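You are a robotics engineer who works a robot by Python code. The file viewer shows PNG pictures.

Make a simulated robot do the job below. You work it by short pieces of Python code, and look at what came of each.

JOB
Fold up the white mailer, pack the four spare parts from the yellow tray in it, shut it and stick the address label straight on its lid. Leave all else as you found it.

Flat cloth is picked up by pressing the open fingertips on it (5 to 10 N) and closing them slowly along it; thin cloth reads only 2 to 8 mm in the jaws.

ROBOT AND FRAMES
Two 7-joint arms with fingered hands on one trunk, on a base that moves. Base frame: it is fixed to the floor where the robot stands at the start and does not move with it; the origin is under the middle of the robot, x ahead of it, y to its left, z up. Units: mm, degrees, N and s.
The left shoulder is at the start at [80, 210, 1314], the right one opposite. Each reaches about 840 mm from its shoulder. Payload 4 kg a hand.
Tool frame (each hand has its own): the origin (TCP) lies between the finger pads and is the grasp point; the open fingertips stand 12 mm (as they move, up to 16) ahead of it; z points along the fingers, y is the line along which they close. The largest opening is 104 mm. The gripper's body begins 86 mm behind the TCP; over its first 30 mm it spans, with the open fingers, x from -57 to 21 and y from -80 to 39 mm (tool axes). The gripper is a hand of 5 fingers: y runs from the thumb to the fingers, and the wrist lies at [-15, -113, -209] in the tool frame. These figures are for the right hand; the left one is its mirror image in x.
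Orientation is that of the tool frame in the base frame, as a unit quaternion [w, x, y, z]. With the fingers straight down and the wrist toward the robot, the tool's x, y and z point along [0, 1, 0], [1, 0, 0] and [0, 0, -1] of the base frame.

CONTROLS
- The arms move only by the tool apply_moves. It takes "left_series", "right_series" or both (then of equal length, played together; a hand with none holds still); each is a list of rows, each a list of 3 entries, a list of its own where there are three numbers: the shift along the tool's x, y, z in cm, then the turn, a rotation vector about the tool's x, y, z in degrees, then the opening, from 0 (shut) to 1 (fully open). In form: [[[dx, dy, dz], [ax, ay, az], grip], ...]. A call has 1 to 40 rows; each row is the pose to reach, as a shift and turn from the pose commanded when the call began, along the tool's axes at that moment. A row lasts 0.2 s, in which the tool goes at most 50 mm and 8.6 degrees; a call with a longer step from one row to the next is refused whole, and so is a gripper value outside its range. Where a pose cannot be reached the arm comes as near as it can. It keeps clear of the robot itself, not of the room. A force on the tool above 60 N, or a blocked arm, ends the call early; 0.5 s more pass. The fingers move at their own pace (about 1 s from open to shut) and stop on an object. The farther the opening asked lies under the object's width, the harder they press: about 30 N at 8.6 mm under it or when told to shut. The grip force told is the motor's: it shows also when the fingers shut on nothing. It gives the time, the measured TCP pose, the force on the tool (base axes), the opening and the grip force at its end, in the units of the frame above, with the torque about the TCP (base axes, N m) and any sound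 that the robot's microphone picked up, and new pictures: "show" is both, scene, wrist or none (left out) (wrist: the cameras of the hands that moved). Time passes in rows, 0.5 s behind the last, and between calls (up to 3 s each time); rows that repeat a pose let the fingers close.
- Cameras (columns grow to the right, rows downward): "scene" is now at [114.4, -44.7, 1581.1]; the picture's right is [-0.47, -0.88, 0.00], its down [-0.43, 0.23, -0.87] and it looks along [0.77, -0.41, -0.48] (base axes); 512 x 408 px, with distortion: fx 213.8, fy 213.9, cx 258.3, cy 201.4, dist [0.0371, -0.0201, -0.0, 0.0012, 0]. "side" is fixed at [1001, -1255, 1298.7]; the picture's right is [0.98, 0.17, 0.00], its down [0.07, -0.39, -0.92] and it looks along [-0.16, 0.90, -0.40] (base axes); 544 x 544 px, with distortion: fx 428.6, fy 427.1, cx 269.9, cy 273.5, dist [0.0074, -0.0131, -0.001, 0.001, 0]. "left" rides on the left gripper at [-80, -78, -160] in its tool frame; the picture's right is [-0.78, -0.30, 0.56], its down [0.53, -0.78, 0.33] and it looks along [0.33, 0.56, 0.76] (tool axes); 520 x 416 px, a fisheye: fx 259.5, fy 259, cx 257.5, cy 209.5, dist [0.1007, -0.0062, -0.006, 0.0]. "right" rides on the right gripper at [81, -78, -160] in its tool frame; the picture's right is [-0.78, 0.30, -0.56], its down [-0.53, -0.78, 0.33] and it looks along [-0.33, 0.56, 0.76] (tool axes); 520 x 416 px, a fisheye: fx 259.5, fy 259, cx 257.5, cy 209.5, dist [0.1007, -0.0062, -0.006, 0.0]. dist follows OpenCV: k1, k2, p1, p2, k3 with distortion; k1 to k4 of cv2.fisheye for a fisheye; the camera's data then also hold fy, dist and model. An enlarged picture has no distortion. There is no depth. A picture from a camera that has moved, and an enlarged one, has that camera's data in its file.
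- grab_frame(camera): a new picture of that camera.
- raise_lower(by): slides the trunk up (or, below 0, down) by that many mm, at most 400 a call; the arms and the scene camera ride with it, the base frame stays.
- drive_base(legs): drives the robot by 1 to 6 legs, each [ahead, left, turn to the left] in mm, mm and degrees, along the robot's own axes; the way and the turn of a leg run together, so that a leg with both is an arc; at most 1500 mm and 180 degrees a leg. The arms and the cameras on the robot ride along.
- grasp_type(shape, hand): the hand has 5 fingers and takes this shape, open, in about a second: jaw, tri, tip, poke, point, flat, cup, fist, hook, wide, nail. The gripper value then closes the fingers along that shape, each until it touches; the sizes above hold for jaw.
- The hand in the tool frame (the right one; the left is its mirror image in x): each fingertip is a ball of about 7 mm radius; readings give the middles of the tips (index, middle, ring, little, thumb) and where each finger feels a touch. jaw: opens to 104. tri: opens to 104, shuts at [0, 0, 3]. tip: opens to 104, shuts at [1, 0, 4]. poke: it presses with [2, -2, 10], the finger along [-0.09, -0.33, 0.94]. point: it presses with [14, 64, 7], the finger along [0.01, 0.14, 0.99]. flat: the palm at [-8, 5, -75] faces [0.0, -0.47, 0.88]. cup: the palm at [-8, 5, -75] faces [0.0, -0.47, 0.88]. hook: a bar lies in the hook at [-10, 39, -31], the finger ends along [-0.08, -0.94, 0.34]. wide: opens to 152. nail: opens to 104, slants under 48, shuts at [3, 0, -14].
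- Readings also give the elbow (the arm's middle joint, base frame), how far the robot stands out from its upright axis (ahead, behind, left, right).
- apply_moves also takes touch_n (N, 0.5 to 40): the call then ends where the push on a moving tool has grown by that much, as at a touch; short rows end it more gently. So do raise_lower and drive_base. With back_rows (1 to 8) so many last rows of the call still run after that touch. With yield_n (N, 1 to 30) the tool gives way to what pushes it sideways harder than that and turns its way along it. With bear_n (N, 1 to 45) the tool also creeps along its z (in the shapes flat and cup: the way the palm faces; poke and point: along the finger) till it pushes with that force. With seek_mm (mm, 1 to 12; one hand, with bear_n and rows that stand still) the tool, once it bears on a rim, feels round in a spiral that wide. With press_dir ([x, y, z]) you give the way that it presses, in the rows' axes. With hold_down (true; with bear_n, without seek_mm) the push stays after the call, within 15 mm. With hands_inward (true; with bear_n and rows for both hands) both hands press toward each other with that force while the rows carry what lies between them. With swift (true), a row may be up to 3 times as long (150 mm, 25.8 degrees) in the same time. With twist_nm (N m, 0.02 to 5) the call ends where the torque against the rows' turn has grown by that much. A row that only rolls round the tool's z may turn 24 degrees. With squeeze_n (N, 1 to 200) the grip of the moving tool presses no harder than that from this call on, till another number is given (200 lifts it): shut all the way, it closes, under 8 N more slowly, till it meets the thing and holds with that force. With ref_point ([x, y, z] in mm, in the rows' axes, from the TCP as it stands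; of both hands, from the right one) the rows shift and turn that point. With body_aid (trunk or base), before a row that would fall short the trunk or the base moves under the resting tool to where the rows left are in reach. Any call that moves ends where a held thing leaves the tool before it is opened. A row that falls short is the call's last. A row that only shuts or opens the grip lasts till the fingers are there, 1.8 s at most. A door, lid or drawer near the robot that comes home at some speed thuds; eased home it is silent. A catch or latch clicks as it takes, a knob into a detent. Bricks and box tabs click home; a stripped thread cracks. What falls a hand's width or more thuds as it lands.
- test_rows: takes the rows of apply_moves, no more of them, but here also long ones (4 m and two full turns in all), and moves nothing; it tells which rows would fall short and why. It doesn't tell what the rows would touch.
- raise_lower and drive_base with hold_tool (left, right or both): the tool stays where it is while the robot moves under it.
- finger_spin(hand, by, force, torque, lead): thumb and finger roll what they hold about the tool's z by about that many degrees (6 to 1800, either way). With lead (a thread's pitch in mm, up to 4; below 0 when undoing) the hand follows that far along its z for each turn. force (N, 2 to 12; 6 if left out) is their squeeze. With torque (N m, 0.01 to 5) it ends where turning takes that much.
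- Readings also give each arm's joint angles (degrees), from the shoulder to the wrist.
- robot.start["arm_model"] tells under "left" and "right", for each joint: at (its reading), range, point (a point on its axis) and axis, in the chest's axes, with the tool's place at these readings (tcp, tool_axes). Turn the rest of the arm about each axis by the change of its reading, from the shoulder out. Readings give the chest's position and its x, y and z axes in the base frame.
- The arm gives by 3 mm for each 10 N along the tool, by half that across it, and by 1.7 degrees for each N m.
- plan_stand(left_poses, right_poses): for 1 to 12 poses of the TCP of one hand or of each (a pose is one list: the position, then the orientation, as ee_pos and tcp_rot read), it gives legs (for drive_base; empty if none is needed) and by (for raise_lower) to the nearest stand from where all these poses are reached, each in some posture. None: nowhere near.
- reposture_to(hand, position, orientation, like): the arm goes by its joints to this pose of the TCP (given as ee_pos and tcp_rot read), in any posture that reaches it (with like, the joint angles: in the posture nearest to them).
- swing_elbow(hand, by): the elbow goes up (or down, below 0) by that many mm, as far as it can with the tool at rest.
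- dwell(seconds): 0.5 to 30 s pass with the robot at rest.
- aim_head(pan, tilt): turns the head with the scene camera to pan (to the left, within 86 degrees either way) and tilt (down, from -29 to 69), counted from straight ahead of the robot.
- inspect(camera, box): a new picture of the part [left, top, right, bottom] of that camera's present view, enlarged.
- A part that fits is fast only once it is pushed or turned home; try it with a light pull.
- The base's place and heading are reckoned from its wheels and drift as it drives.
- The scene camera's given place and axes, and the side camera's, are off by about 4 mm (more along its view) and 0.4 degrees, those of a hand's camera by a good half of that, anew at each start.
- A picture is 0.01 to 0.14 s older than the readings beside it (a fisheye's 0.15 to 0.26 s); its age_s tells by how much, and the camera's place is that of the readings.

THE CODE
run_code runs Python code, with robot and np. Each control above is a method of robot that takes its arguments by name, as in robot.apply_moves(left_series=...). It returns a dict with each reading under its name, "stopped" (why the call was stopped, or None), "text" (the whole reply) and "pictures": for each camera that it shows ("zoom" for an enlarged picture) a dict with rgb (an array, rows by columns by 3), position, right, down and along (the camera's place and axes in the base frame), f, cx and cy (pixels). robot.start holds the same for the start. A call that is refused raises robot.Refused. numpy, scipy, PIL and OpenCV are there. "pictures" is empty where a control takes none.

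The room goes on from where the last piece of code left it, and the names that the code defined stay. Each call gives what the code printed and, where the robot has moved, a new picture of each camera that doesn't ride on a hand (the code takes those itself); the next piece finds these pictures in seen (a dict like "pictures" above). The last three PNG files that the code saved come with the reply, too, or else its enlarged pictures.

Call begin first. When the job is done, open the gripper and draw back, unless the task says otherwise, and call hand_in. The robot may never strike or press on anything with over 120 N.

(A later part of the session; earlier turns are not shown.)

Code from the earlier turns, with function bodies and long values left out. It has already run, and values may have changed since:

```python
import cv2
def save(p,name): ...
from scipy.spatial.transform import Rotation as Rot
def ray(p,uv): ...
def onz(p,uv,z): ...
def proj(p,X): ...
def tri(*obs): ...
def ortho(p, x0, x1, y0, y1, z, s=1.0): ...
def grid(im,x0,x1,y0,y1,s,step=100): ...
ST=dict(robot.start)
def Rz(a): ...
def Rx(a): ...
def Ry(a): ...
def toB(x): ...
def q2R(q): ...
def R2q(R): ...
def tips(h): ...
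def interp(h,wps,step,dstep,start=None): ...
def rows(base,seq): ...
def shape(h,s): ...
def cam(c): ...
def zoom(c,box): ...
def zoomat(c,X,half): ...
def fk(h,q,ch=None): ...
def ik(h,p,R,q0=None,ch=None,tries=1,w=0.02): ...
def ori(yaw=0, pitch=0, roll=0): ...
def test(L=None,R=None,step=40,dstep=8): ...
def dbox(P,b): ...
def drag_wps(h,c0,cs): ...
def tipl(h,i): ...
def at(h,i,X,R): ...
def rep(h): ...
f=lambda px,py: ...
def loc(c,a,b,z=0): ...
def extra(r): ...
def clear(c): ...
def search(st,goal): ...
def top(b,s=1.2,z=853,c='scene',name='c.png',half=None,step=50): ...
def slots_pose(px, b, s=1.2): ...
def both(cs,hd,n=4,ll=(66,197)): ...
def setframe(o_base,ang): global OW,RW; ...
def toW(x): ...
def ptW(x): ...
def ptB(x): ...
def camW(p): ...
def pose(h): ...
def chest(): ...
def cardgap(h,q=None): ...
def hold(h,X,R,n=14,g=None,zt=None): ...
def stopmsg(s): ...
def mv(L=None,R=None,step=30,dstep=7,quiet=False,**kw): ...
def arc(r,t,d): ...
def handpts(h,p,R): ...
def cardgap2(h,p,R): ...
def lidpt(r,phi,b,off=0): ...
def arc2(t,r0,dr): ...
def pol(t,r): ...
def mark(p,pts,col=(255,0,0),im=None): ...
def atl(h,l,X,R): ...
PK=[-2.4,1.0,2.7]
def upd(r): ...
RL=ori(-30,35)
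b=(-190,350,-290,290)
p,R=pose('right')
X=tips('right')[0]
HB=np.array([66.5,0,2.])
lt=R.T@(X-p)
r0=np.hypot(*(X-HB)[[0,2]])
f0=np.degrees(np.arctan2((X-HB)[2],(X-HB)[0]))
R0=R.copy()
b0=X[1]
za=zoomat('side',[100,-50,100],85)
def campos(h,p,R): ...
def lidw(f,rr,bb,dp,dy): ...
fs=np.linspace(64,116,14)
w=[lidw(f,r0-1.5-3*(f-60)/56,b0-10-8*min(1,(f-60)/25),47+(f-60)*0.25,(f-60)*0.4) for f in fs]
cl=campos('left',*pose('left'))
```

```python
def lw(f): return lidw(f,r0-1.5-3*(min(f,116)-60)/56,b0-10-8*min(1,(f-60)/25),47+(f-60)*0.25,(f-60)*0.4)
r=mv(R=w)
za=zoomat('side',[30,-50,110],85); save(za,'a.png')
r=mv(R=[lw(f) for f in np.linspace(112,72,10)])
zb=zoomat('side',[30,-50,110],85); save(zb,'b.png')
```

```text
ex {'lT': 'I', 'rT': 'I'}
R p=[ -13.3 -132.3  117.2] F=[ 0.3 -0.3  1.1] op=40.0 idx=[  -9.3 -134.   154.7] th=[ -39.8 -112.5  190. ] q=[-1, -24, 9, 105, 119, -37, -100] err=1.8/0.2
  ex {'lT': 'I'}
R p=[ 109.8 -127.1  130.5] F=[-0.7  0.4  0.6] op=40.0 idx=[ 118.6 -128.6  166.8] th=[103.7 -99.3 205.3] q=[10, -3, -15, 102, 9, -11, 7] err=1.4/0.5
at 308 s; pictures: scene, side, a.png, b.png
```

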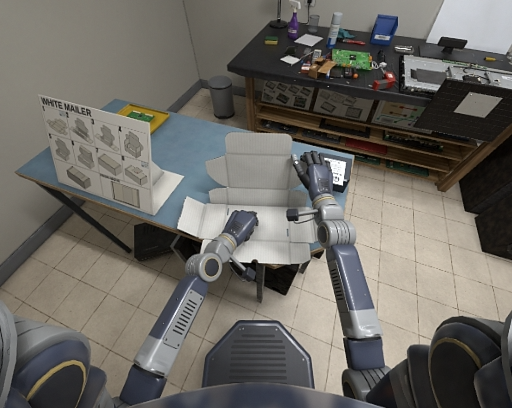

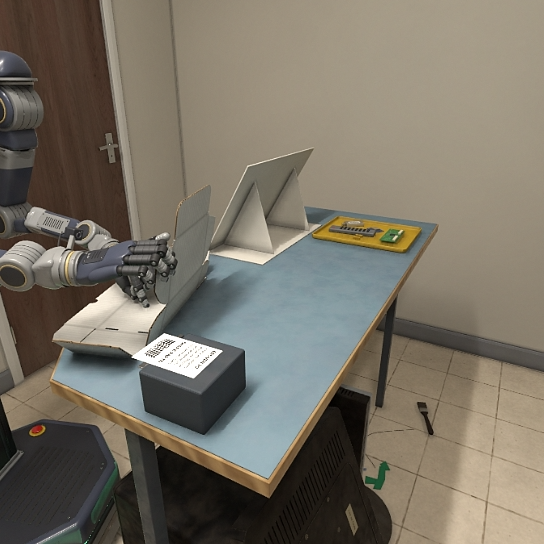

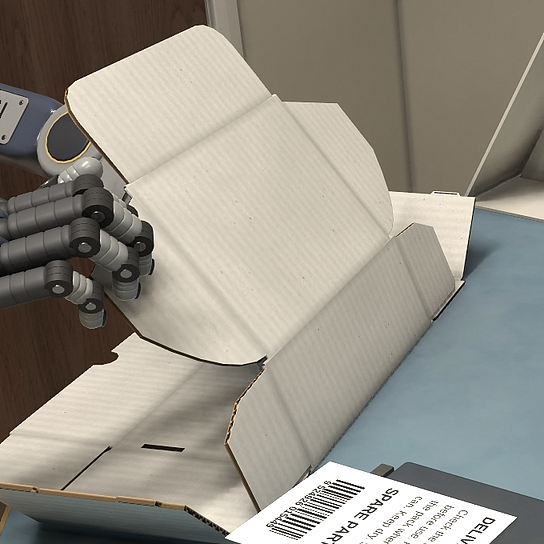

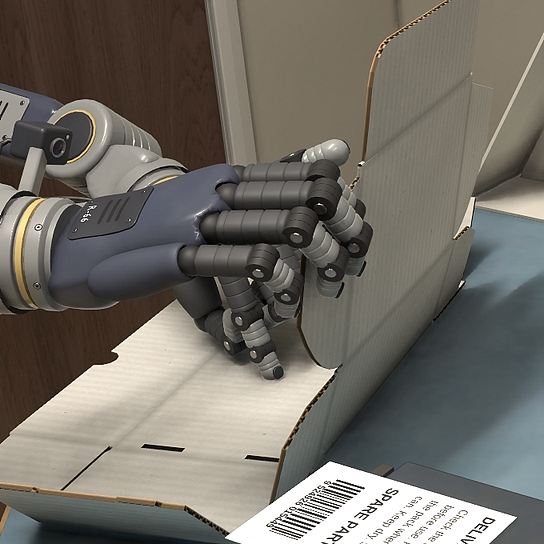

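```python
def Hm(pt,ax,ang):
    Rr=Rot.from_rotvec(np.array(ax,float)*np.radians(ang)).as_matrix(); M=np.eye(4); M[:3,:3]=Rr; M[:3,3]=np.array(pt,float)-Rr@np.array(pt,float); return M
ANG=dict(fw=0,bw=0,lid=0,tuck=0,dL=0,dR=0,eFL=0,eFR=0,eBL=0,eBR=0,sL=0,sR=0,rL=45,rR=50)
def model(A=None,C=(0,0,0)):
    A={**ANG,**(A or {})}; z=1.5; P={}
    G=np.eye(4); G[:3,:3]=Rz(C[2]); G[:2,3]=C[:2]
    def put(n,M,pts): P[n]=(np.c_[np.array(pts,float),np.full(len(pts),z),np.ones(len(pts))]@(G@M).T)[:,:3]
    I=np.eye(4)
    put('floor',I,[(-67,-108.8),(-67,108.8),(67,108.8),(67,-108.8)])
    Mf=Hm([-67,0,z],[0,1,0],A['fw']); put('fw',Mf,[(-67,-105.7),(-140.5,-105.7),(-140.5,-11),(-130,0),(-140.5,11),(-140.5,105.7),(-67,105.7)])
    Mb=Hm([67,0,z],[0,-1,0],A['bw']); put('bw',Mb,[(67,-105.7),(141,-105.7),(141,105.7),(67,105.7)])
    Ml=Mb@Hm([141,0,z],[0,-1,0],A['lid']); put('lid',Ml,[(141,-97.7),(271,-97.7),(271,97.7),(141,97.7)])
    Mt=Ml@Hm([271,0,z],[0,-1,0],A['tuck']); put('tuck',Mt,[(271,-93),(318,-93),(332,-88),(337.5,-74),(337.5,74),(332,88),(318,93),(271,93)])
    for s,k in((1,'L'),(-1,'R')):
        f=lambda pts:[(a,s*b) for a,b in pts]
        put('d'+k,Ml@Hm([0,s*97.7,z],[s,0,0],A['d'+k]),f([(142,97.7),(146,113),(158,131),(177,148),(198,162),(241,162),(262,97.7)]))
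        put('eF'+k,Mf@Hm([0,s*105.7,z],[s,0,0],A['eF'+k]),f([(-70,105.7),(-70,165),(-74,168.5),(-122,168.5),(-136,145),(-139,105.7)]))
        put('eB'+k,Mb@Hm([0,s*105.7,z],[s,0,0],A['eB'+k]),f([(70,105.7),(70,165),(74,168.5),(122,168.5),(136,145),(139,105.7)]))
        Ms=Hm([0,s*108.8,z],[s,0,0],A['s'+k]); put('s'+k,Ms,f([(-68,108.8),(-68,182.7),(68,182.7),(68,108.8)]))
        Mr=Ms@Hm([0,s*182.7,z],[s,0,0],A['r'+k]/2)@Hm([0,s*189,z],[s,0,0],A['r'+k]/2)
        put('r'+k,Mr,f([(-64,189),(-61,260.5),(61,260.5),(64,189)]))
        for j in(-1,1): put('slot'+k+str(j),I,f([(j*21,100),(j*49,100),(j*49,104.8),(j*21,104.8)]))
    return P
def over(p,A=None,C=(0,0,0),only=None,up=1.5):
    im=cv2.resize(np.ascontiguousarray(p['rgb']),None,fx=up,fy=up,interpolation=cv2.INTER_CUBIC)
    for n,P in model(A,C).items():
        if only and not any(n.startswith(o) for o in only): continue
        Q=np.vstack([np.linspace(P[i],P[(i+1)%len(P)],5) for i in range(len(P))])
        if ((Q-p['position'])@p['along']).min()<5: continue
        uv=(proj(p,Q)+0.5)*up-0.5
        cv2.polylines(im,[np.round(uv*8).astype(np.int32)],True,(255,40,40),1,cv2.LINE_AA,3)
    return im
ANG['bw']=78
save(over(zb),'a.png'); print(zb['position'])
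zs=zoomat('scene',[40,0,80],90); save(over(zs),'b.png')
```

```text
[ 424.3 -767.8  448.7]
at 308 s; pictures: a.png, b.png
```

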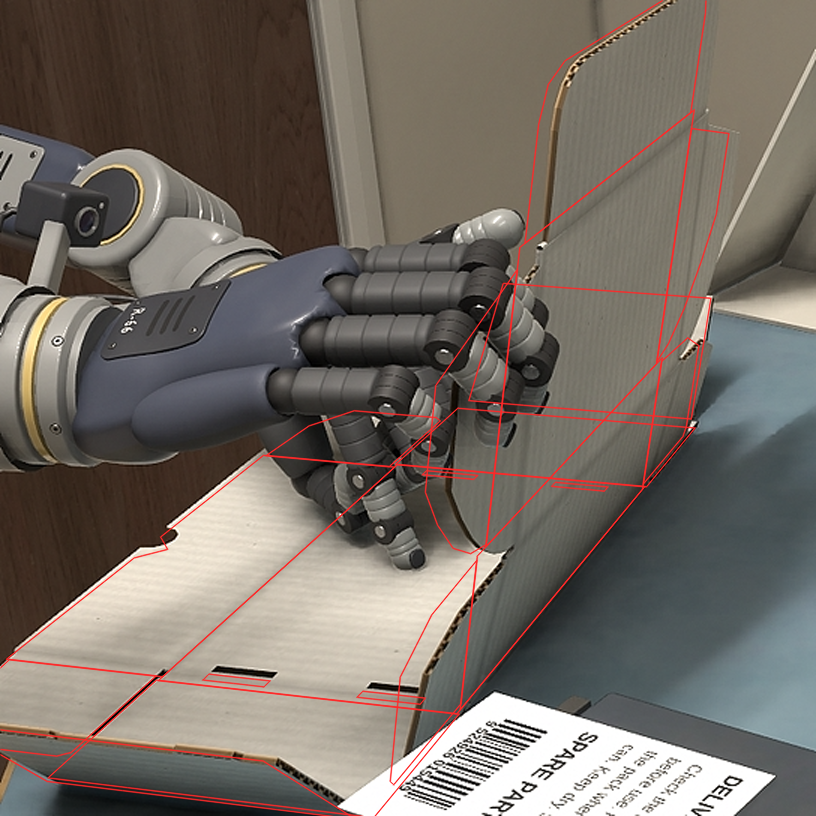

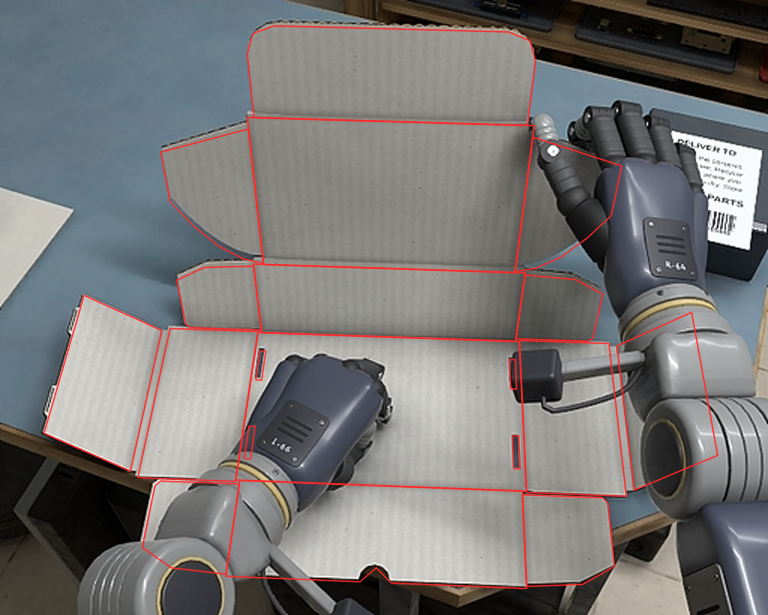

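```python
r=mv(R=[lw(f) for f in np.linspace(76,127,14)])
za=zoomat('side',[30,-50,110],85); save(za,'a.png')
r=mv(R=[lw(f) for f in np.linspace(123,80,11)])
ANG['bw']=88
zb=zoomat('side',[30,-50,110],85); save(over(zb,only=['bw','lid','tuck','d','eB','slot']),'b.png')
zs=zoomat('scene',[40,0,80],90); save(over(zs),'c.png')
```

```text
ex {'lT': 'I', 'rT': 'I'}
R p=[ -38.  -132.1  102.2] F=[0.6 0.6 0.4] op=40.0 idx=[ -36.9 -133.9  139.6] th=[ -69.2 -115.9  174. ] q=[-2, -26, 12, 101, 125, -47, -106] err=1.9/0.2
  ex {'lT': 'I'}
R p=[  87.5 -131.2  137.8] F=[ 0.7 -0.1  0. ] op=40.0 idx=[  95.5 -132.2  174.4] th=[  77.9 -103.7  212.3] q=[-4, -7, 1, 105, 41, -12, -24] err=1.3/0.2
at 314 s; pictures: scene, side, a.png, b.png, c.png
```

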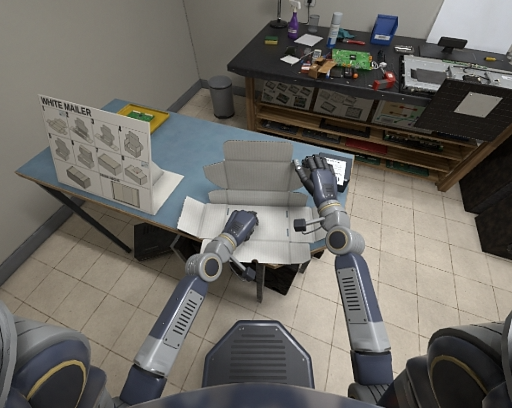

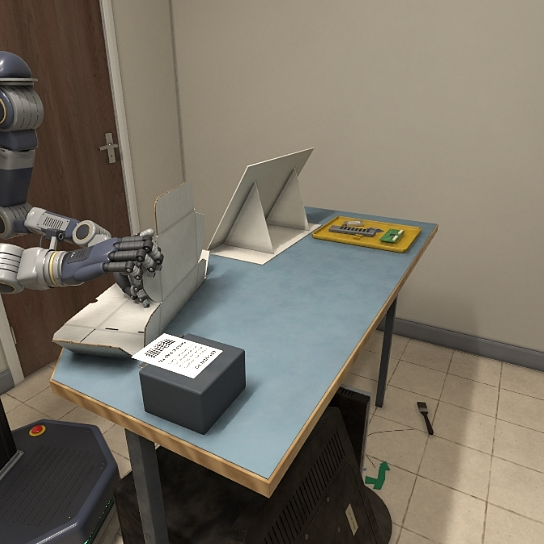

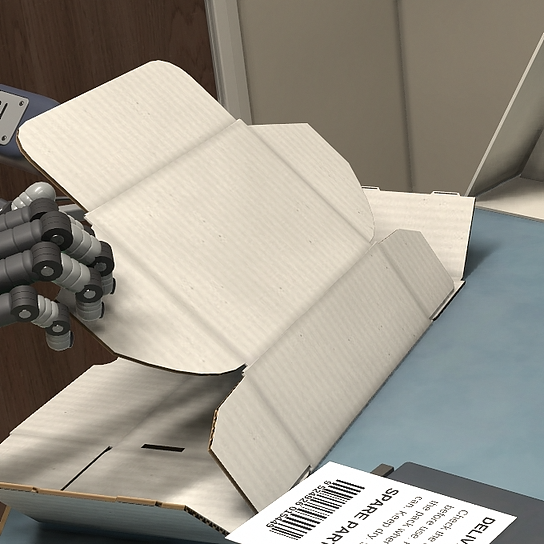

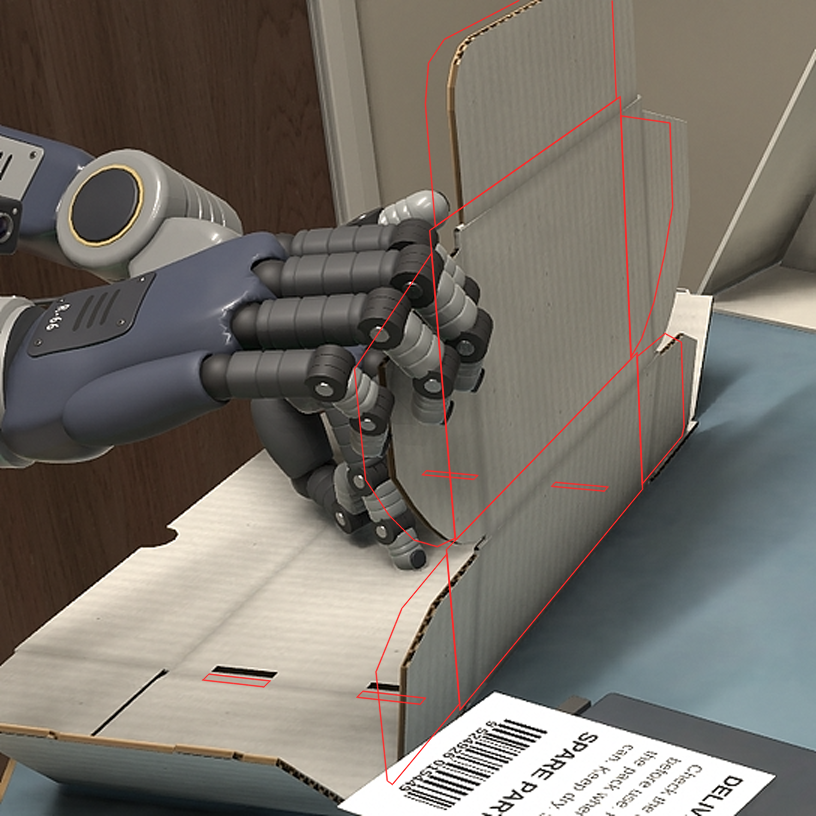

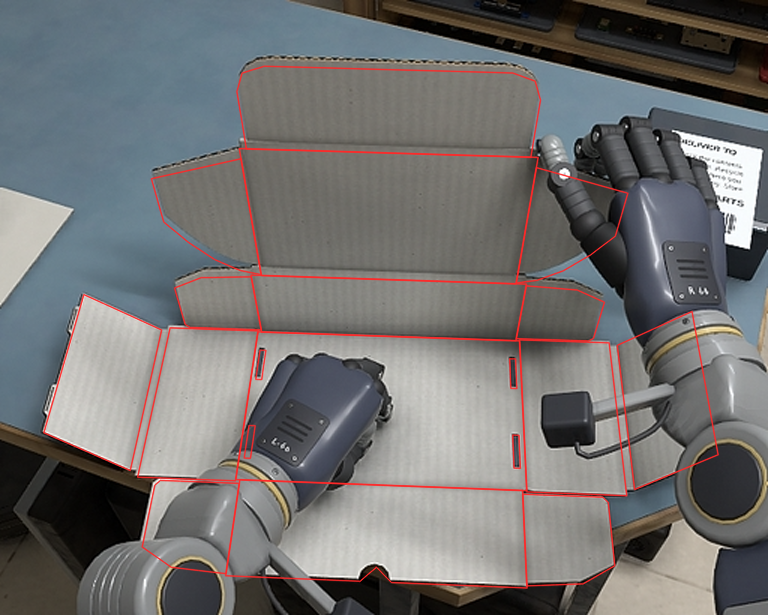

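```python
ANG['bw']=86
p,R=pose('right')
mv(R=[(p+[8,-25,25],R),(p+[0,-85,35],R),([20,-240,170],ori(5,5,20))],quiet=True)
shape('right','tip'); mv(R=[(None,None,1,4)],quiet=True); print(ST['right_fingertips'])
RR=ori(0,0,20)
def earpt(h,fb,ang,r=49,z=48,off=8.5):
    s=1 if h=='left' else -1; f=np.radians(ang); k=1 if fb=='B' else -1
    d=np.array([-k*np.sin(f),s*np.cos(f),0]); n=np.array([k*np.cos(f),s*np.sin(f),0])
    return np.array([k*69,s*105.7,z])+r*d+off*n
w=[at('right',0,[88,-205,110],RR),at('right',0,[88,-185,62],RR),at('right',0,[86,-156,48],RR)]
test(R=w+[at('right',0,earpt('right','B',120),RR)])
r=mv(R=w,step=15)
zb=zoomat('side',[60,-130,70],55); save(zb,'a.png')
z=zoomat('right',[60,-130,50],90); save(z,'b.png')
```

```text
[[-0.4, 54.1, 3.8], [-7.2, -4.3, -46.7], [-24.7, -6.9, -55.4], [-36.3, -8.4, -60.6], [0.2, -60.0, 2.1]]
every row is in reach
right fingertips at the last pose, as now bent (base frame): [[614.0, -566.0, 898.0], [556.0, -589.0, 943.0], [552.0, -608.0, 944.0], [551.0, -620.0, 946.0], [500.0, -564.0, 899.0]]
  ex {'lT': 'I'}
R p=[  32.  -156.9   51.5] F=[0.6 0.1 0.3] op=103.1 idx=[  89.8 -155.9   49.8] th=[ -28.  -155.9   49.4] q=[-5, 8, 11, 106, 17, -76, 5] err=0.2/0.2
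at 321 s; pictures: scene, side, a.png, b.png
```

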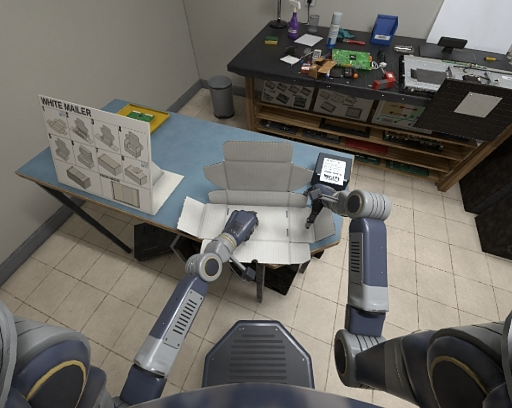

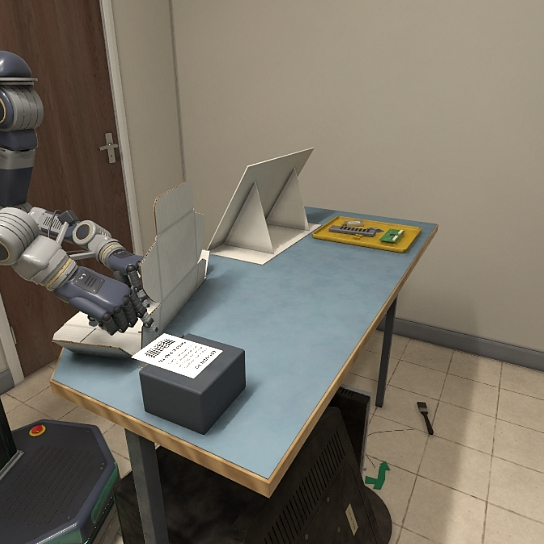

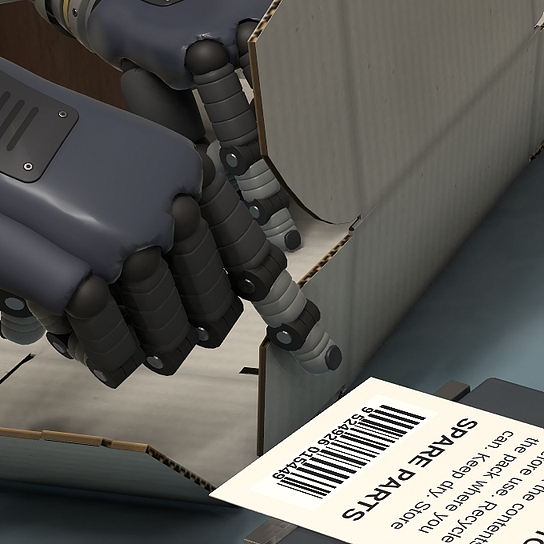

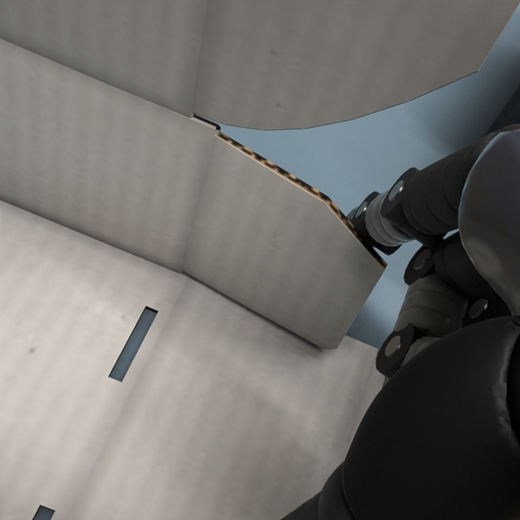

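```python
def ew(h,fb,t,R,**k): return at(h,0,earpt(h,fb,t,**k),R)
w=[ew('right','B',t,RR,r=48,z=44) for t in np.arange(-5,121,7.8)]
r=mv(R=w[:8])
z1=zoomat('right',[40,-120,40],90)
r=mv(R=w[8:]+[w[-1]])
z2=zoomat('right',[40,-110,40],90)
r=mv(R=[ew('right','B',t,RR,r=50,z=44) for t in(110,100,90,80,70)])
ANG['eBR']=90
z3=zoomat('right',[40,-110,40],90)
save(np.hstack([z1['rgb'],z2['rgb']]),'a.png'); save(over(z3,only=['bw','eBR','slot','sR']),'b.png')
```

```text
ex {'lT': 'I', 'rT': 'I'}
R p=[ -17.6 -146.7   45.7] F=[ 5.7 -4.2 -0.4] op=104.1 idx=[  46.5 -148.6   46. ] th=[ -77.6 -145.4   43.7] q=[-7, -2, 9, 114, 17, -74, 8] err=3.1/0.4
  ex {'lT': 'I', 'rT': 'I'}
R p=[-36.4 -86.9  45.7] F=[-0.2 -0.8  0.7] op=104.1 idx=[ 22.4 -86.2  43.8] th=[-96.4 -86.3  43.8] q=[-13, -4, 1, 116, 7, -72, 21] err=4.0/0.3
  ex {'lT': 'I'}
R p=[ -35.1 -131.8   46.4] F=[ 0.3 -0.2  0.9] op=96.9 idx=[  23.7 -130.9   44.3] th=[ -95.1 -131.4   44.7] q=[-8, -5, 7, 117, 15, -73, 11] err=1.4/0.6
at 328 s; pictures: scene, side, a.png, b.png
```

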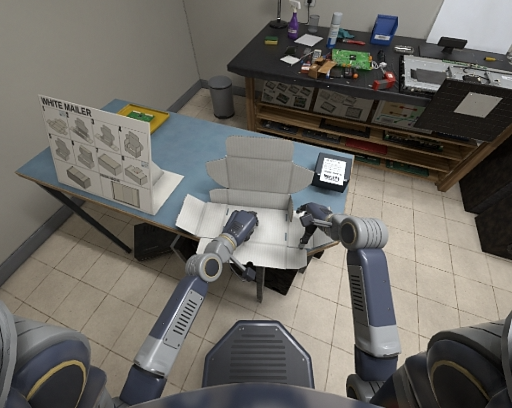

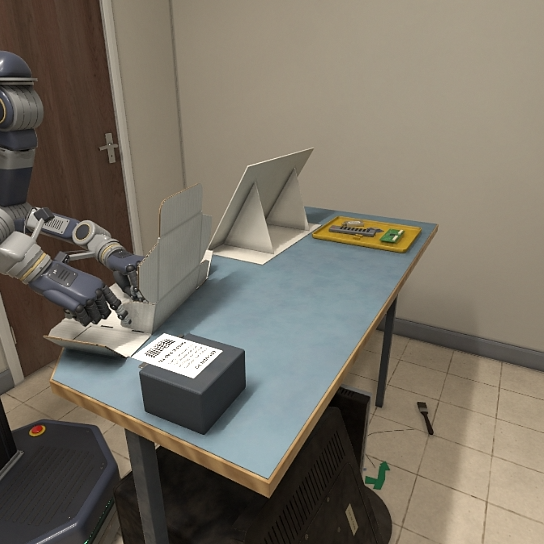

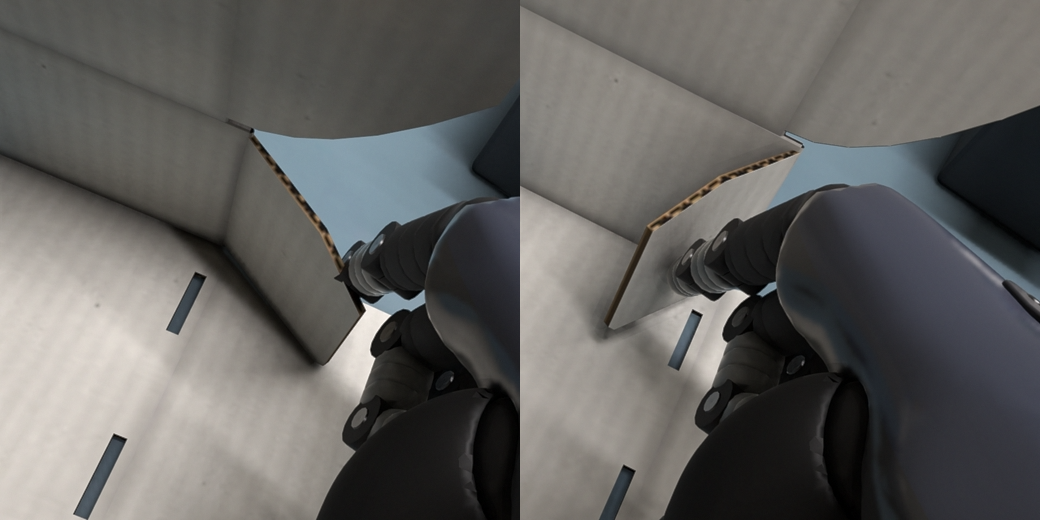

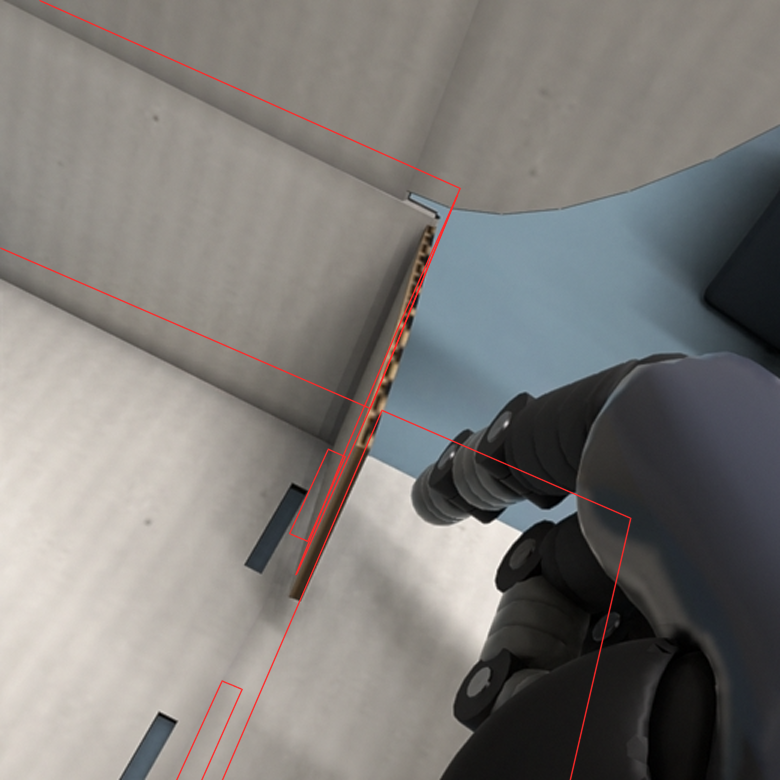

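```python
p,R=pose('right')
mv(R=[(p+[-10,-15,70],R),([-60,-250,150],ori(20,5,10))],quiet=True)
def findslots(p,C0=(0,0,0),tol=35,dbg=False):
    b=(-130,130,-170,170); s=3
    im=ortho(p,*b,2.0,s).astype(np.float32); g=im[...,0]
    bg=cv2.morphologyEx(g,cv2.MORPH_CLOSE,np.ones((31,31),np.uint8))
    m=((bg-g)>0.3*bg)&(bg>90)
    n,lab,stt,cen=cv2.connectedComponentsWithStats(m.astype(np.uint8)); out=[]
    for i in range(1,n):
        ys,xs=np.nonzero(lab==i)
        if len(xs)<250: continue
        (cx,cy),(w_,h_),an=cv2.minAreaRect(np.c_[xs,ys].astype(np.float32)); L,Wd=max(w_,h_)/s,min(w_,h_)/s
        if 24<L<32 and 2<Wd<7.5:
            X=np.array([b[1]-cy/s,b[3]-cx/s])
            c=[(np.linalg.norm(X-loc(C0,a_,b_)[:2]),(a_,b_)) for a_ in(-35,35) for b_ in(-102.4,102.4)]
            d,k=min(c)
            if d<tol: out.append((k,X))
    return out
def fitpose(o):
    P=np.array([k for k,_ in o]);Q=np.array([x for _,x in o]);p0,q0=P.mean(0),Q.mean(0)
    Hh=(P-p0).T@(Q-q0); an=np.degrees(np.arctan2(Hh[0,1]-Hh[1,0],Hh[0,0]+Hh[1,1])); t=q0-Rz(an)[:2,:2]@p0
    return (round(float(t[0]),1),round(float(t[1]),1),round(float(an),2))
FA=0.4-1.7
def reframe(C):
    global FA
    FA+=C[2]; setframe(ptB([C[0],C[1],0]),FA)
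zs=zoomat('scene',[20,0,50],80); o=findslots(zs); print(o)
C=fitpose(o); print(C); reframe(C)
ANG['eBR']=85
zs=zoomat('scene',[20,0,50],80); save(over(zs),'a.png')
```

```text
[((35, 102.4), array([ 37. , 104.9])), ((35, -102.4), array([  21.7, -100. ])), ((-35, -102.4), array([-48.9, -95. ]))]
(-5.8, 4.9, -4.31)
at 334 s; pictures: scene, side, a.png
```

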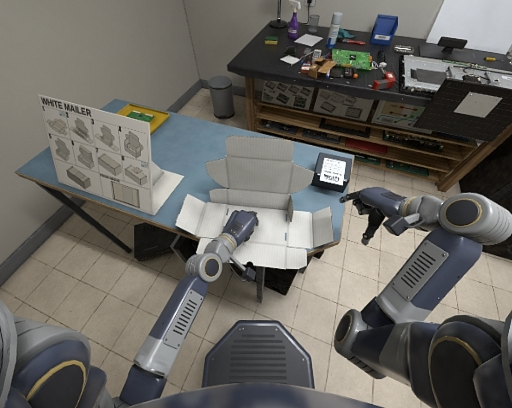

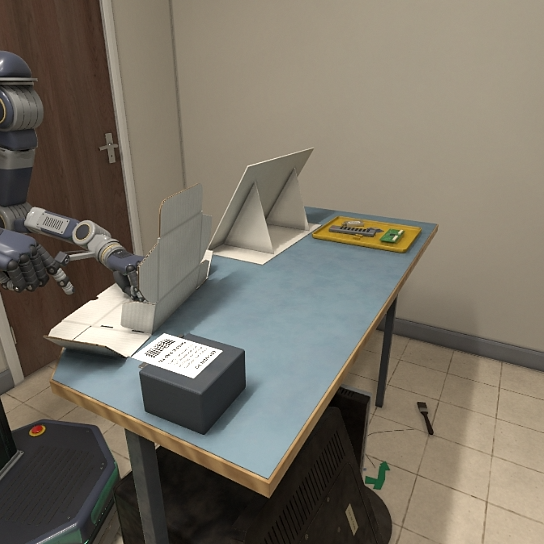

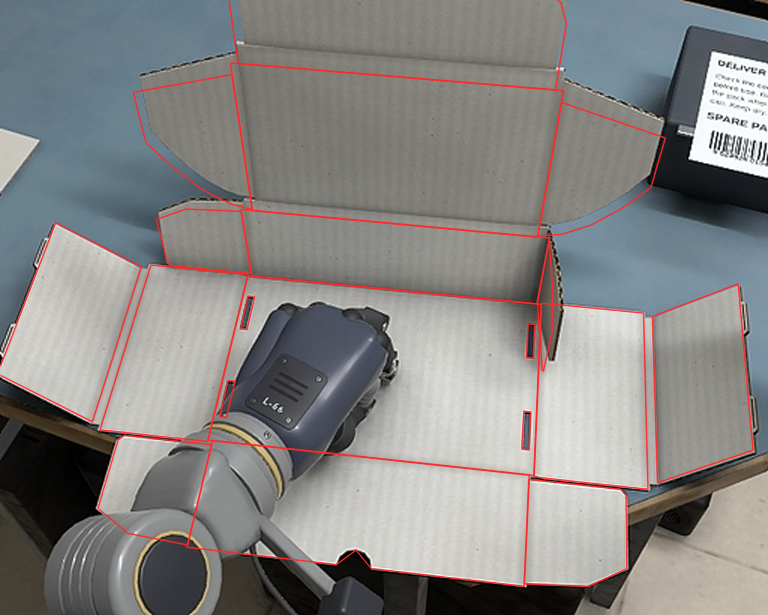

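```python
ANG['bw']=83
mv(R=[(None,None,0.85,3),(None,None,0.85,2)],quiet=True); print(ST['right_fingertips'][0])
RR=ori(0,-5,20)
mv(R=[at('right',0,earpt('right','B',62,z=95),RR),ew('right','B',62,RR,z=50)],quiet=True)
r=mv(R=[ew('right','B',t,RR,r=48,z=50) for t in np.arange(70,123,7.4)]+[(None,None,None,2)])
z2=zoomat('right',[40,-110,40],90)
r=mv(R=[ew('right','B',t,RR,r=50,z=50) for t in(110,100,90,80,70)],quiet=True)
p,R=pose('right')
mv(R=[(p+[-10,-15,70],R),([-80,-220,140],ori(30,25,0))],quiet=True)
ANG['eBR']=90
zs=zoomat('scene',[20,0,50],80); print(fitpose(findslots(zs))); save(over(zs),'a.png'); save(z2,'b.png')
```

```text
[-0.3, 51.3, 3.9]
  ex {'lT': 'I', 'rT': 'I'}
R p=[-28.4 -89.5  60.4] F=[-0.1 -1.2  0.1] op=90.4 idx=[ 22.4 -87.2  52.3] th=[-79.9 -89.9  61.7] q=[-14, 1, 1, 117, 5, -81, 27] err=2.9/0.5
(0.2, 0.1, 0.01)
at 346 s; pictures: scene, side, a.png, b.png
```

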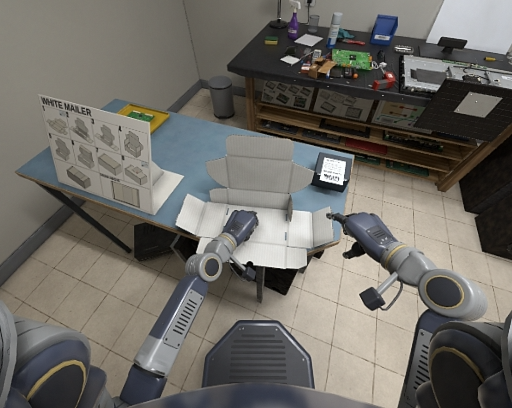

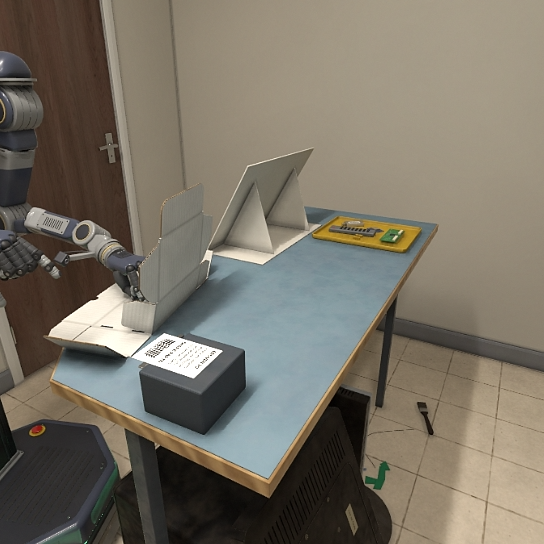

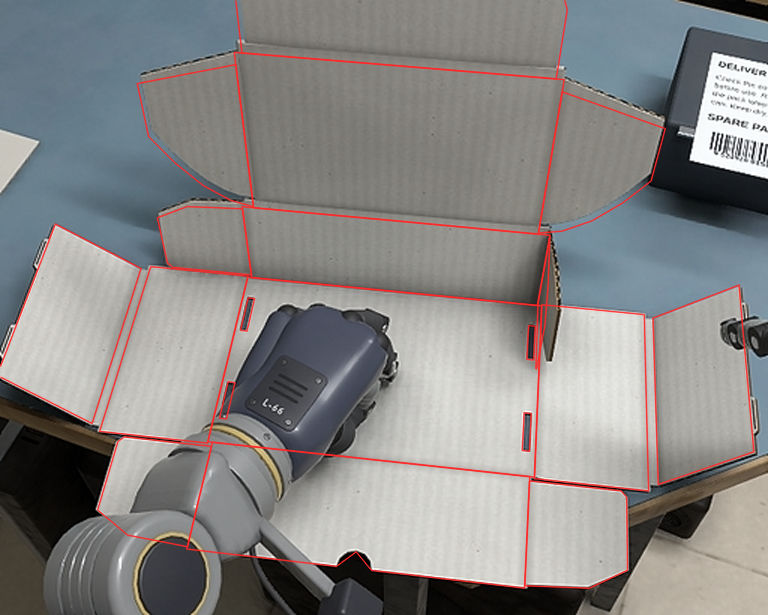

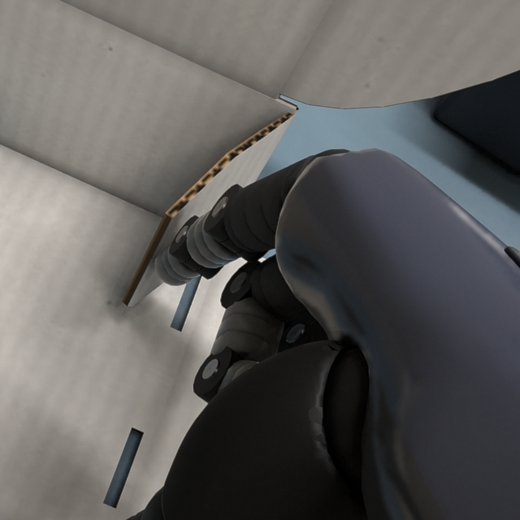

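```python
ANG.update(bw=81,eBR=83)
p,R=pose('left')
mv(L=[(p+[-10,5,45],R),([-60,200,150],ori(-10,5,-10))],quiet=True)
shape('right','poke'); shape('left','tip')
mv(L=[(None,None,0.85,3),(None,None,0.85,2)],R=[(None,None,1,5)],quiet=True); print(ST['left_fingertips'][0],ST['right_fingertips'][0])
def pokehold(h,X,R,n=11):
    k='L' if h=='left' else 'R'; l=[-2.4,1,2.7] if h=='left' else [2.4,1,2.7]; X=np.array(list(X)+[0.])
    mv(**{k:[atl(h,l,X+[0,0,24],R)]},quiet=True)
    mv(**{k:[atl(h,l,X+[0,0,-2],R)]},step=2.5,touch_n=3,quiet=True)
    return mv(**{k:[(None,None,None,8)]},bear_n=n,hold_down=True)
RH=ori(30,35)
mv(R=[([-50,-60,110],RH),([-8,10,60],RH)],quiet=True)
pokehold('right',(-8,12),RH,13)
def earpt(h,fb,ang,r=49,z=48,off=8.5):
    s=1 if h=='left' else -1; f=np.radians(ang); k=1 if fb=='B' else -1
    d=np.array([-k*np.sin(f),s*np.cos(f),0]); n=np.array([k*np.cos(f),s*np.sin(f),0])
    wa=ANG['bw'] if fb=='B' else ANG['fw']
    return np.array([k*(67+z/np.tan(np.radians(wa))),s*105.7,z])+r*d+off*n
RL=ori(0,-5,-20)
w=[at('left',0,[92,205,115],RL),at('left',0,[92,185,66],RL),at('left',0,[91,155,51],RL)]
r=mv(L=w,step=15); print(cardgap('left'),cardgap2('left',*pose('left')))
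z=zoomat('left',[60,130,50],90); save(z,'b.png')
```

```text
[0.9, 50.8, 4.3] [1.7, 0.3, 3.2]
  ex {'rT': 'I'}
R p=[-6.5  9.1  9.5] F=[-3.3 -0.8 13.3] op=0.0 idx=[-5.5 11.7  7.1] th=[-32.6   0.9  41.3] q=[20, -18, -42, 98, -3, -12, -9] err=3.1/0.9
  ex {'rT': 'I'}
L p=[ 41.2 156.6  59.9] F=[ 0.9  0.4 -0.5] op=89.2 idx=[ 91.8 153.9  52.2] th=[-10.9 158.3  61.4] q=[4, 21, 4, 94, 23, -87, -5] err=0.8/0.2
[358, 179, 139] 83.0
at 364 s; pictures: scene, side, b.png
```

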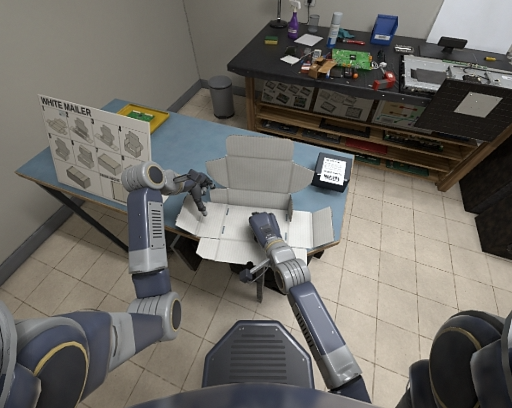

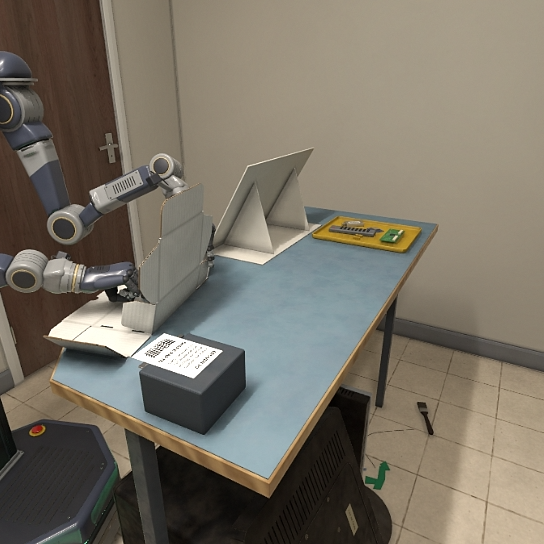

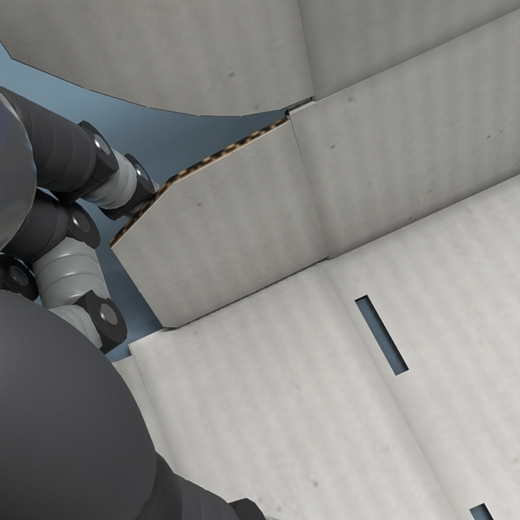

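```python
for a0,a1 in((-5,25),(25,55),(55,90),(90,127)):
    r=mv(L=[ew('left','B',t,RL,r=49,z=50+(3 if t<60 else 0)*t/60) for t in np.linspace(a0,a1,5)[1:]])
    if np.linalg.norm(ST['left_contact_force'])>5: break
z=zoomat('left',[40,120,50],90); save(z,'b.png')
```

```text
ex {'lT': 'I', 'rT': 'I'}
L p=[ 12.1 157.3  56.7] F=[ 0.7 -0.9  0.3] op=86.7 idx=[ 63.9 154.9  49.8] th=[-40.  158.9  58.1] q=[5, 16, 5, 100, 24, -88, -6] err=2.4/0.1
  ex {'lT': 'I', 'rT': 'I'}
L p=[-11.4 141.3  61.7] F=[0.5 1.4 0.2] op=89.5 idx=[ 38.5 138.8  53.4] th=[-63.6 142.6  63. ] q=[4, 12, 4, 106, 24, -89, -4] err=2.8/0.5
  ex {'lT': 'I', 'rT': 'I'}
L p=[-24.2 117.3  58.8] F=[-0.2  1.  -0.2] op=89.5 idx=[ 25.7 114.5  50.4] th=[-76.4 119.1  60.2] q=[1, 8, 2, 109, 22, -87, 0] err=0.7/0.2
  ex {'lT': 'I', 'rT': 'I'}
L p=[-18.7  86.5  58.2] F=[-0.9  1.7  0.4] op=87.0 idx=[31.2 83.9 49.7] th=[-70.8  88.1  59.7] q=[-2, 8, 0, 109, 19, -85, 6] err=1.1/0.1
at 369 s; pictures: scene, side, b.png
```

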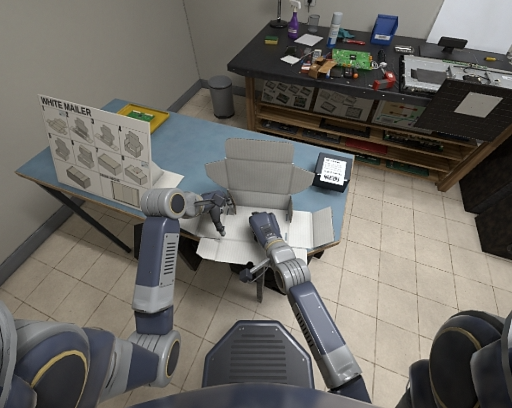

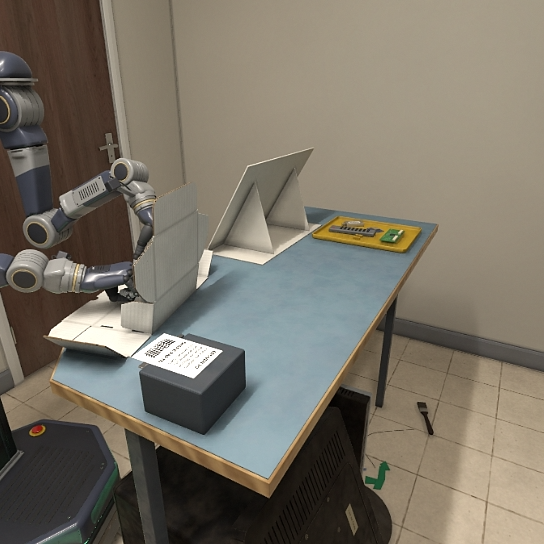

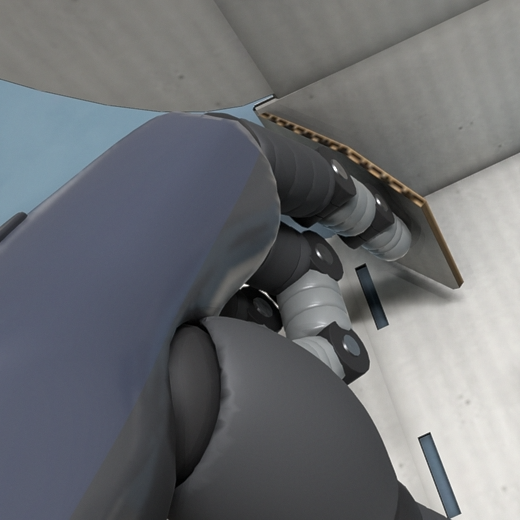

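```python
r=mv(L=[ew('left','B',t,RL,r=50,z=50) for t in(115,103,90,78,68)],quiet=True)
p,R=pose('left')
mv(L=[(p+[-10,15,70],R),([-150,190,130],ori(-30,15))],quiet=True)
p,R=pose('right')
mv(R=[(p+[-8,0,40],R),([-60,-120,130],ori(60,20))],quiet=True)
ANG['eBL']=90
zs=zoomat('scene',[0,0,40],85); C=fitpose(findslots(zs)); print(C); reframe(C)
zs=zoomat('scene',[0,0,40],85); save(over(zs),'a.png')
b=(-200,120,-290,290); _=top(b,s=1.5,z=0,name='b.png')
```

```text
R p=[ -58.5 -118.7  120.8] F=[ 0.2 -0.5  0. ] op=0.0 idx=[ -60.  -117.5  117.5] th=[ -71.7 -129.8  159. ] q=[8, -2, 3, 124, 49, -90, -49] err=9.4/1.1
(-0.3, 0.1, 0.1)
at 375 s; pictures: scene, side, a.png, b.png
```

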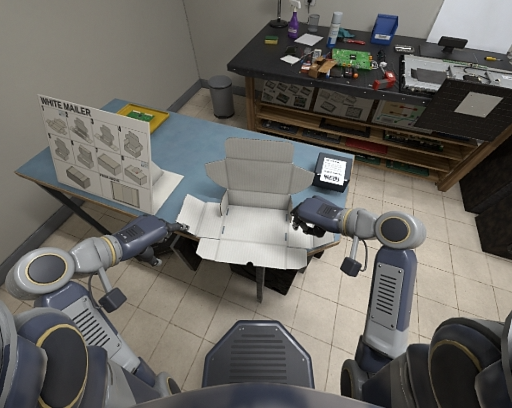

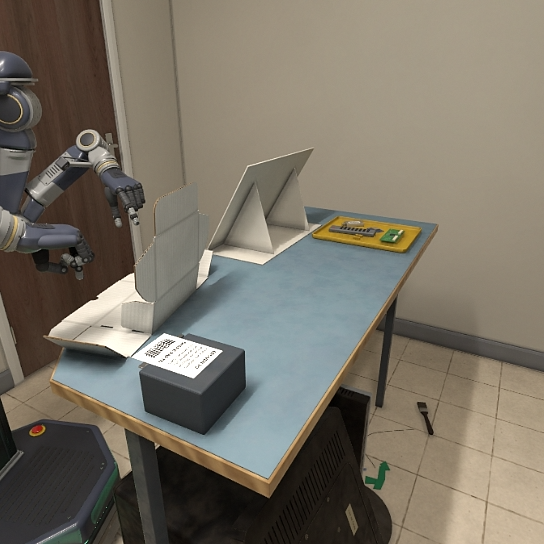

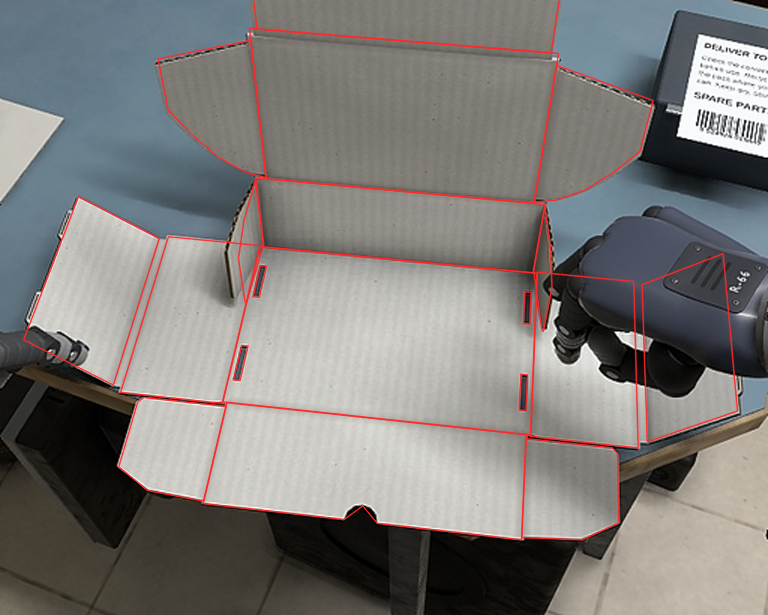

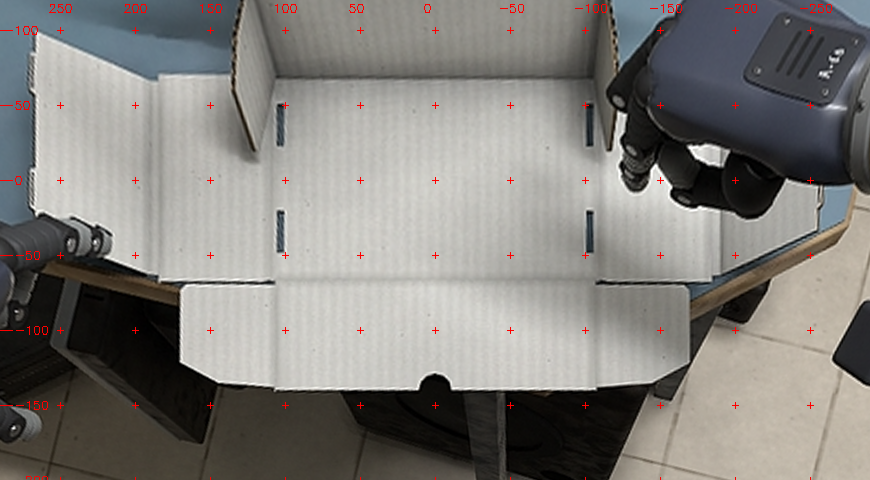

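```python
ANG['eBL']=82
RH=ori(68,17)
print(ik('right',*atl('right',[2.4,1,2.7],[8,-15,10],RH)))
mv(R=[([5,-30,125],RH),([8,-17,70],RH)],quiet=True)
pokehold('right',(8,-15),RH,14)
shape('left','flat'); mv(L=[(None,None,1,4)],quiet=True); print(ST['left_fingertips'])
RL=ori(-28,12)
def fwpt(t,b,r=58,off=8.5):
    f=np.radians(t); return np.array([-67-r*np.cos(f)-off*np.sin(f),b,1.5+r*np.sin(f)-off*np.cos(f)])
w=[at('left',1,[-175,80,40],RL),at('left',1,[-170,75,-16],RL),at('left',1,[-125,55,-14],RL)]
test(L=w+[at('left',1,fwpt(t,55),RL) for t in(0,45,90,128)])
```

```text
(array([ -3.1,   9. ,  -5.5,  91.8,  44.8, -68.2, -57.3]), np.float64(0.005338613723062834))
  ex {'rT': 'I'}
R p=[  9.9 -16.8  12.3] F=[-1.9 -0.1 13.9] op=0.0 idx=[  8.3 -16.    9. ] th=[ -1.4 -29.1  50.8] q=[-2, 8, -6, 92, 46, -67, -58] err=0.2/0.7
[[-11.8, 95.9, -24.0], [10.4, 106.3, -18.2], [33.9, 98.2, -24.0], [54.8, 76.0, -36.3], [-40.3, 56.9, -46.5]]
every row is in reach
left fingertips at the last pose, as now bent (base frame): [[534.0, -426.0, 906.0], [556.0, -413.0, 904.0], [560.0, -390.0, 907.0], [552.0, -358.0, 914.0], [483.0, -426.0, 921.0]]
at 384 s; pictures: scene, side
```

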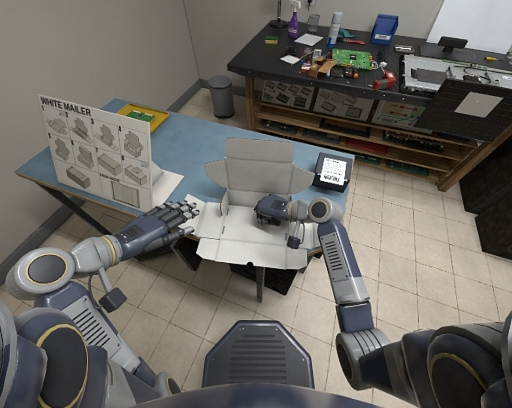

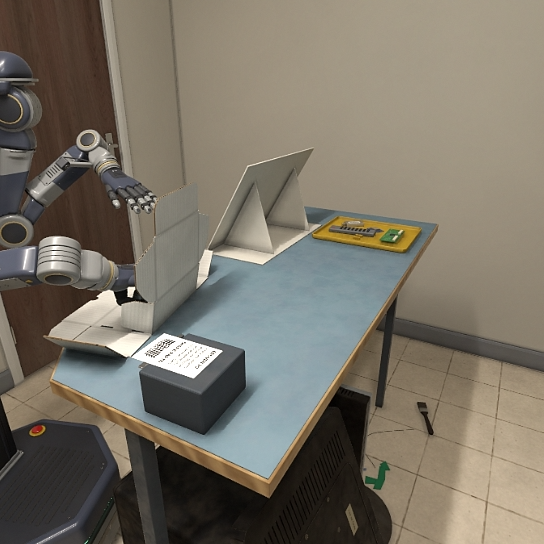

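```python
RL=ori(-22,12)
w=[at('left',1,[-175,100,90],RL),at('left',1,[-175,70,20],RL),at('left',1,[-172,65,-20],RL),at('left',1,[-128,50,-20],RL)]
r=mv(L=w,step=20)
r=mv(L=[at('left',1,fwpt(t,50),RL) for t in np.arange(-5,61,6.5)])
za=zoomat('scene',[-40,0,40],70); save(za,'a.png')
```

```text
ex {'rT': 'I'}
L p=[-226.2   77.8  -59.1] F=[ 0.1  0.1 -0.4] op=96.1 idx=[-148.3   33.4  -15.8] th=[-198.7   23.2   -1.8] q=[75, -58, -8, 116, 44, -73, -118] err=1.6/0.1
  ex {'lT': 'MR', 'rT': 'I'}
L p=[-200.7   78.9    7.1] F=[-1.8 -0.5 -3. ] op=96.1 idx=[-122.4   34.6   49.7] th=[-172.6   24.2   64.1] q=[76, -63, -17, 129, 34, -76, -107] err=1.2/0.5
at 392 s; pictures: scene, side, a.png
```

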